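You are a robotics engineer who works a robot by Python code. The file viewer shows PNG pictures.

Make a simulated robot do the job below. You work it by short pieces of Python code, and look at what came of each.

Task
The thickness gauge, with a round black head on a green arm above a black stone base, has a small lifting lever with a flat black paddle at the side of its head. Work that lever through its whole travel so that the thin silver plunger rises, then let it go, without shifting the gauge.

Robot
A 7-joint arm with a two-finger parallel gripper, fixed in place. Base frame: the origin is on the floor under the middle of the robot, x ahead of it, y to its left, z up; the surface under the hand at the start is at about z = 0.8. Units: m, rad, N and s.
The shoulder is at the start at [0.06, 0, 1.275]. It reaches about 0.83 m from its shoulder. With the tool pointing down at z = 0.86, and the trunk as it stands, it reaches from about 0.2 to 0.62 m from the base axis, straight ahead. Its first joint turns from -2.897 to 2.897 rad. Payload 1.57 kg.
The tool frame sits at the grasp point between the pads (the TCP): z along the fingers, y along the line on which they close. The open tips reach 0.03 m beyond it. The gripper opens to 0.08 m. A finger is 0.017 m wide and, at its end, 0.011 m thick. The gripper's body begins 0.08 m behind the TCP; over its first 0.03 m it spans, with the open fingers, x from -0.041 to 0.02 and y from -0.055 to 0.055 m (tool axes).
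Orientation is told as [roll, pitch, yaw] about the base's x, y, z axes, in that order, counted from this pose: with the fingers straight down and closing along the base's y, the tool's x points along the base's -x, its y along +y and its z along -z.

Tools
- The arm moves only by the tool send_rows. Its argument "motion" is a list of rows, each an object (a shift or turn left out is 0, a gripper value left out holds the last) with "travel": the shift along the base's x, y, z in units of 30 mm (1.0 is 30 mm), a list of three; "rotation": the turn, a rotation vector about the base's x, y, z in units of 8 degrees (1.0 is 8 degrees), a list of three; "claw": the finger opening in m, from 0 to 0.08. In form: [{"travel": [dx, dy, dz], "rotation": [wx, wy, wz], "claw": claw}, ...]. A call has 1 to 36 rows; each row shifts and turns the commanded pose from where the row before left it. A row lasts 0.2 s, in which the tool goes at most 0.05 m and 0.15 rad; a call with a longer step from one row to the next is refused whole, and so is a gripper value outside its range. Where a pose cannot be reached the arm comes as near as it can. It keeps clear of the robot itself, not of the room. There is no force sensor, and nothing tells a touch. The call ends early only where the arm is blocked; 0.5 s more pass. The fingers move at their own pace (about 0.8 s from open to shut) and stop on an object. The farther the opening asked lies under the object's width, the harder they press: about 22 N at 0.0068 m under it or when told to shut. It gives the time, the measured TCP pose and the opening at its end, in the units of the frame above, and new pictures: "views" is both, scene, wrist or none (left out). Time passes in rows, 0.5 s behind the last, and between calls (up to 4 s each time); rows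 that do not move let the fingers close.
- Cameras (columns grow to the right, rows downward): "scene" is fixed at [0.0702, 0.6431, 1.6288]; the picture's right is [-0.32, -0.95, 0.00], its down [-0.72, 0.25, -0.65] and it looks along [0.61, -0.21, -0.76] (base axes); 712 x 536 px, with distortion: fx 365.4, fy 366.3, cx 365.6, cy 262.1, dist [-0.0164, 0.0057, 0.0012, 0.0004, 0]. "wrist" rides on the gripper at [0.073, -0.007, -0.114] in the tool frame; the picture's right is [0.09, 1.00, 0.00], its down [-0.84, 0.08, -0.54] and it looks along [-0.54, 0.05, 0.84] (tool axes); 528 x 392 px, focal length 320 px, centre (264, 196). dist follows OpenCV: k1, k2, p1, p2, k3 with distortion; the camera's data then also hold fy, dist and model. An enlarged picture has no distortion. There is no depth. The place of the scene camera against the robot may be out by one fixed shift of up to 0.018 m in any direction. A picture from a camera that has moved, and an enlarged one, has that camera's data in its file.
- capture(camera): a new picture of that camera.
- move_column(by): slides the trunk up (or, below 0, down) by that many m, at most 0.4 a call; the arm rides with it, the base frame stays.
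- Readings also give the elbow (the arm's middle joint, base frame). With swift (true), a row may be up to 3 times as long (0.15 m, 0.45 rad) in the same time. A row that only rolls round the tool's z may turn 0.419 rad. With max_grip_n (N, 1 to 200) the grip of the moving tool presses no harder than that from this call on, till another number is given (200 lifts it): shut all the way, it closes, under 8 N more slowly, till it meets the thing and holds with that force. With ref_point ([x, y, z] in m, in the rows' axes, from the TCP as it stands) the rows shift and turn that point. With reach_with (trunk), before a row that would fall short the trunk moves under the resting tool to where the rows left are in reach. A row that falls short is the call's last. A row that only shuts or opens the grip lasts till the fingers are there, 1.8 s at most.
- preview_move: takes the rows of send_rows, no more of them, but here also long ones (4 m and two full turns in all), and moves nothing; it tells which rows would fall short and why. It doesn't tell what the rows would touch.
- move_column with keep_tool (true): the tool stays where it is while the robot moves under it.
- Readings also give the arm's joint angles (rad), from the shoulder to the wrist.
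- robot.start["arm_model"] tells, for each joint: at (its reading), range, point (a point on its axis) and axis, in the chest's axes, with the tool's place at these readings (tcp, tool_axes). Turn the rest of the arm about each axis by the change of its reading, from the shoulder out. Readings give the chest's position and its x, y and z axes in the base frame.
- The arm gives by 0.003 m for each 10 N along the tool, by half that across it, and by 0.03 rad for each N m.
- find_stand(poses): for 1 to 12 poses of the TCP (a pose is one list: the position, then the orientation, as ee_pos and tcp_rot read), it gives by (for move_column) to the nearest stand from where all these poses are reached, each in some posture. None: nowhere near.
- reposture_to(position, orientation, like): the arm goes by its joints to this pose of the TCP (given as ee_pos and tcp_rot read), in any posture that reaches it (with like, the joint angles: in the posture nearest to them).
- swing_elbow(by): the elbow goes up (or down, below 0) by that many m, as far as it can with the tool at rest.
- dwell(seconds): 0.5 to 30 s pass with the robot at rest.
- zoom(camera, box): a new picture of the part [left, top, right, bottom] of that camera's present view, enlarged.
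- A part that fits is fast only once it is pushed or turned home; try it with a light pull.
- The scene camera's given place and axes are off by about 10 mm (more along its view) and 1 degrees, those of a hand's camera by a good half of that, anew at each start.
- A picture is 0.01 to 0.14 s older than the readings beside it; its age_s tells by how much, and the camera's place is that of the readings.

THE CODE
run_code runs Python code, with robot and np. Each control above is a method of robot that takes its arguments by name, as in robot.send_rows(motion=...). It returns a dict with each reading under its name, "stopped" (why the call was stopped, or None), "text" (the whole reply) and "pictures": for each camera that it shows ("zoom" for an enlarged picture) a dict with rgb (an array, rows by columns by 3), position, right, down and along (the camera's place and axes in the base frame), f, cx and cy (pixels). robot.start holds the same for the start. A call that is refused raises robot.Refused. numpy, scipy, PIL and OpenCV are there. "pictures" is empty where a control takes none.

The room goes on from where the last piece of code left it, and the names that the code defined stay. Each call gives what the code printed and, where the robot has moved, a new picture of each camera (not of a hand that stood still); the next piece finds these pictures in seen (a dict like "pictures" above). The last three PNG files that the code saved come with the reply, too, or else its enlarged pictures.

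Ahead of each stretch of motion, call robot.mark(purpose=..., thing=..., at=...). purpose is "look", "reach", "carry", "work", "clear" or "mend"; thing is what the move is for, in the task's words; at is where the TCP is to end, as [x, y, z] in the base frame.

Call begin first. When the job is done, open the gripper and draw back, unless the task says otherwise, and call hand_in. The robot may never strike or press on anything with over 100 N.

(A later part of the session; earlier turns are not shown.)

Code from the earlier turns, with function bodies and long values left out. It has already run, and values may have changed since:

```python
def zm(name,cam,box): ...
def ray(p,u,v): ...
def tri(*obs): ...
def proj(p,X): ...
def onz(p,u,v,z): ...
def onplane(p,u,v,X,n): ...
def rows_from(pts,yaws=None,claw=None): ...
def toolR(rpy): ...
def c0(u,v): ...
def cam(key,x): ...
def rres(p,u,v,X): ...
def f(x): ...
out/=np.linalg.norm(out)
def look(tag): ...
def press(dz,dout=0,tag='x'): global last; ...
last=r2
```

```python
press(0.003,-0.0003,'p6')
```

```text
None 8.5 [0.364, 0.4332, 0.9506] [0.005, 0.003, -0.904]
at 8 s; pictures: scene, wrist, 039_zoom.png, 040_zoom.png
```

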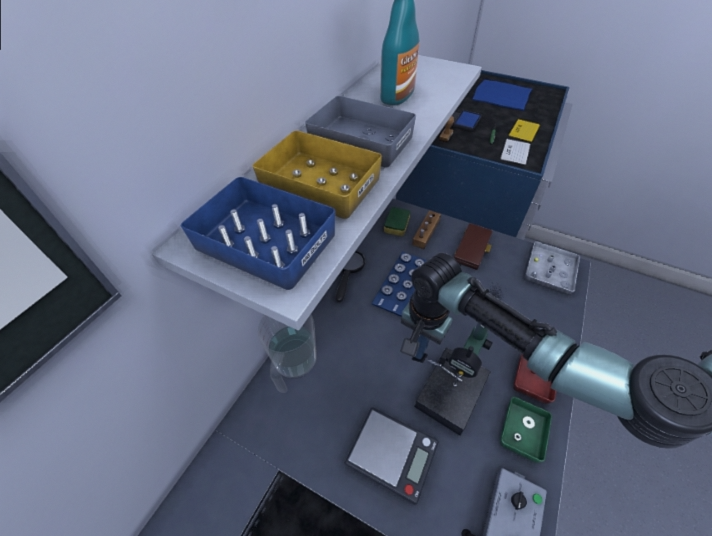

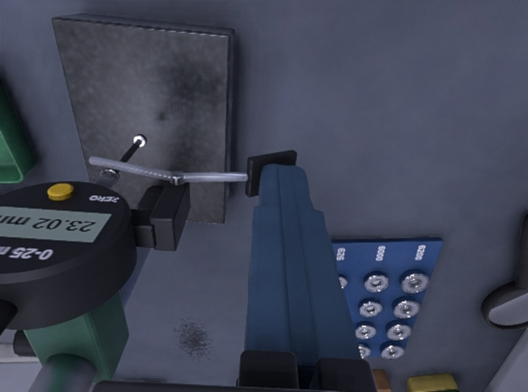

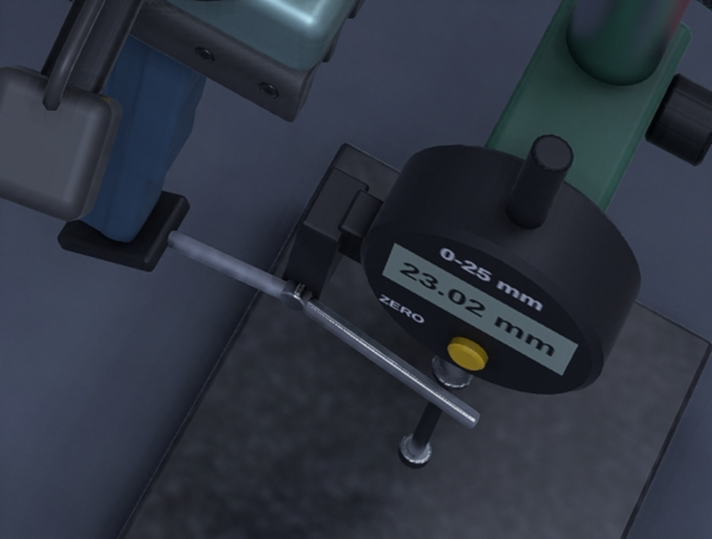

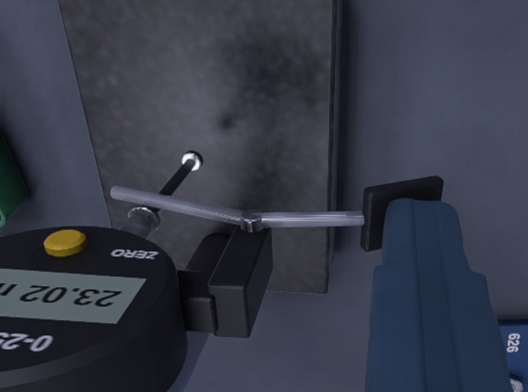

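```python
dz=[.002,.004,.005,.005,.005,.005,.007,.012,.02,.025,.025,.02,.011,.004]
dx=[0,0,.0003,.0003,0,0,0,0,0,-.001,-.003,-.003,-.002,-.001]
m=[]
for i,(a,b) in enumerate(zip(dz,dx)):
    r={'travel':((np.array([0,0,a])+b*out)/0.03).tolist()}
    if i>=9:r['claw']=0.08
    m.append(r)
end=np.array(last['ee_pos'])+np.array([0,0,sum(dz)-0.003])+sum(dx)*out
pv=robot.preview_move(motion=m)['text'];print(pv,end)
if 'every row is in reach' in pv:
    robot.mark(purpose='clear',thing='lifting lever paddle of the thickness gauge',at=end.tolist())
    last=robot.send_rows(motion=m);print(last['text'])
    zm('e1','scene',[400,305,520,435]);zm('e2','scene',[408,335,488,395]);zm('e3','wrist',[100,40,340,220]);
```

```text
every row is in reach [0.3566 0.4273 1.0976]
time: 11.6
ee_pos: [0.356, 0.425, 1.0983]
tcp_rot: [0.001, 0.001, -0.905]
finger_gap: 0.0799
joint angles: [-1.595, 1.522, 1.426, 1.276, -1.48, -1.693, 1.234]
elbow: [0.0792, 0.3011, 1.2888]
joints allow a turn about the tool's z of: [1.745, -4.189]
trunk travel left (down, up): [-0.663, 0.327]
chest position: [-0.0002, 0.0003, 1.2996]
chest axes: [[1.0, 0.0, 0.0], [0.0, 1.0, 0.0], [0.0, 0.0, 1.0]]
e1 {'f': 1511.4, 'cx': -35.9, 'cy': -177.1} (539, 712, 3)
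e2 {'f': 3240.0, 'cx': -375.7, 'cy': -641.6} (539, 712, 3)
e3 {'f': 698.0, 'cx': 359.8, 'cy': 339.7} (392, 528, 3)
at 12 s; pictures: scene, wrist, 044_zoom.png, 045_zoom.png, 046_zoom.png
```

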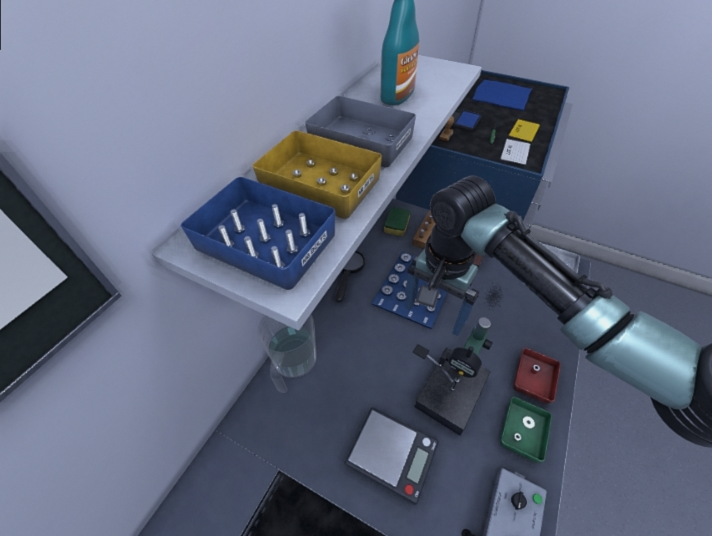

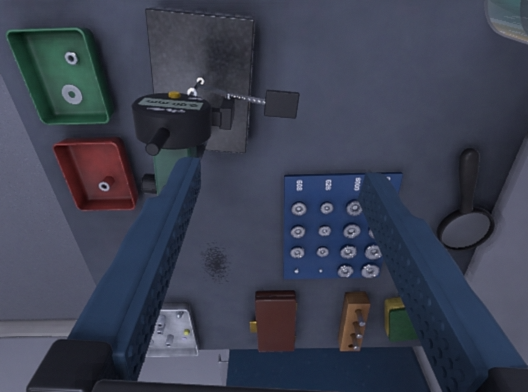

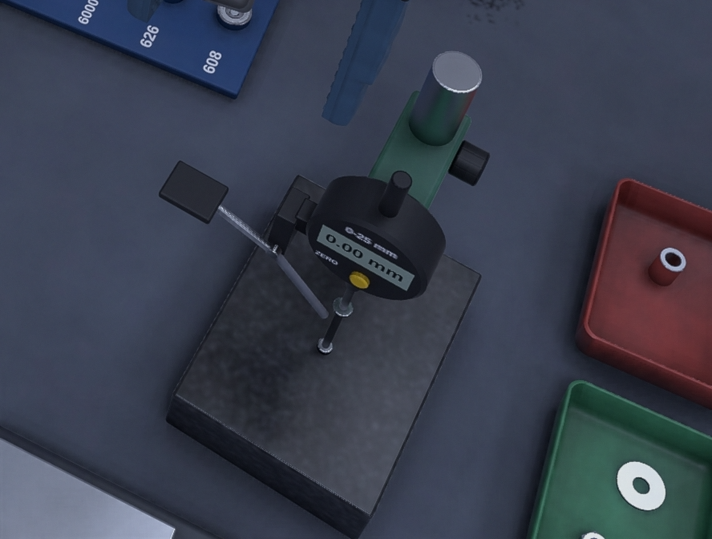

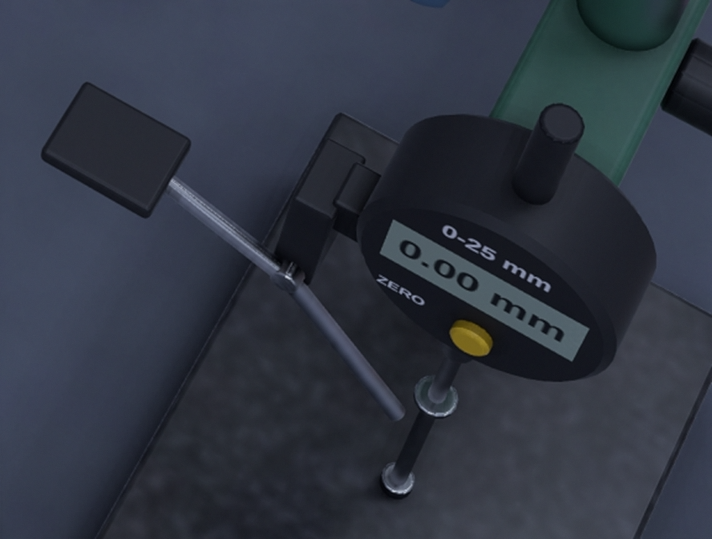

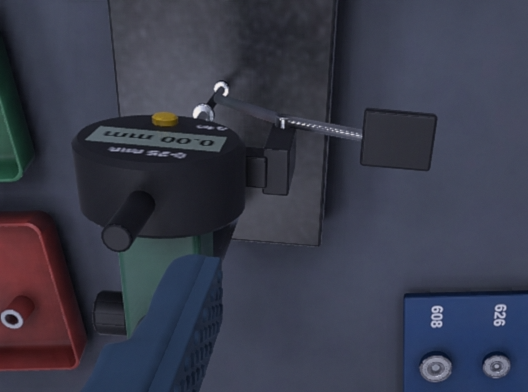

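Request:
hand_in()

```text
Handed in.
```

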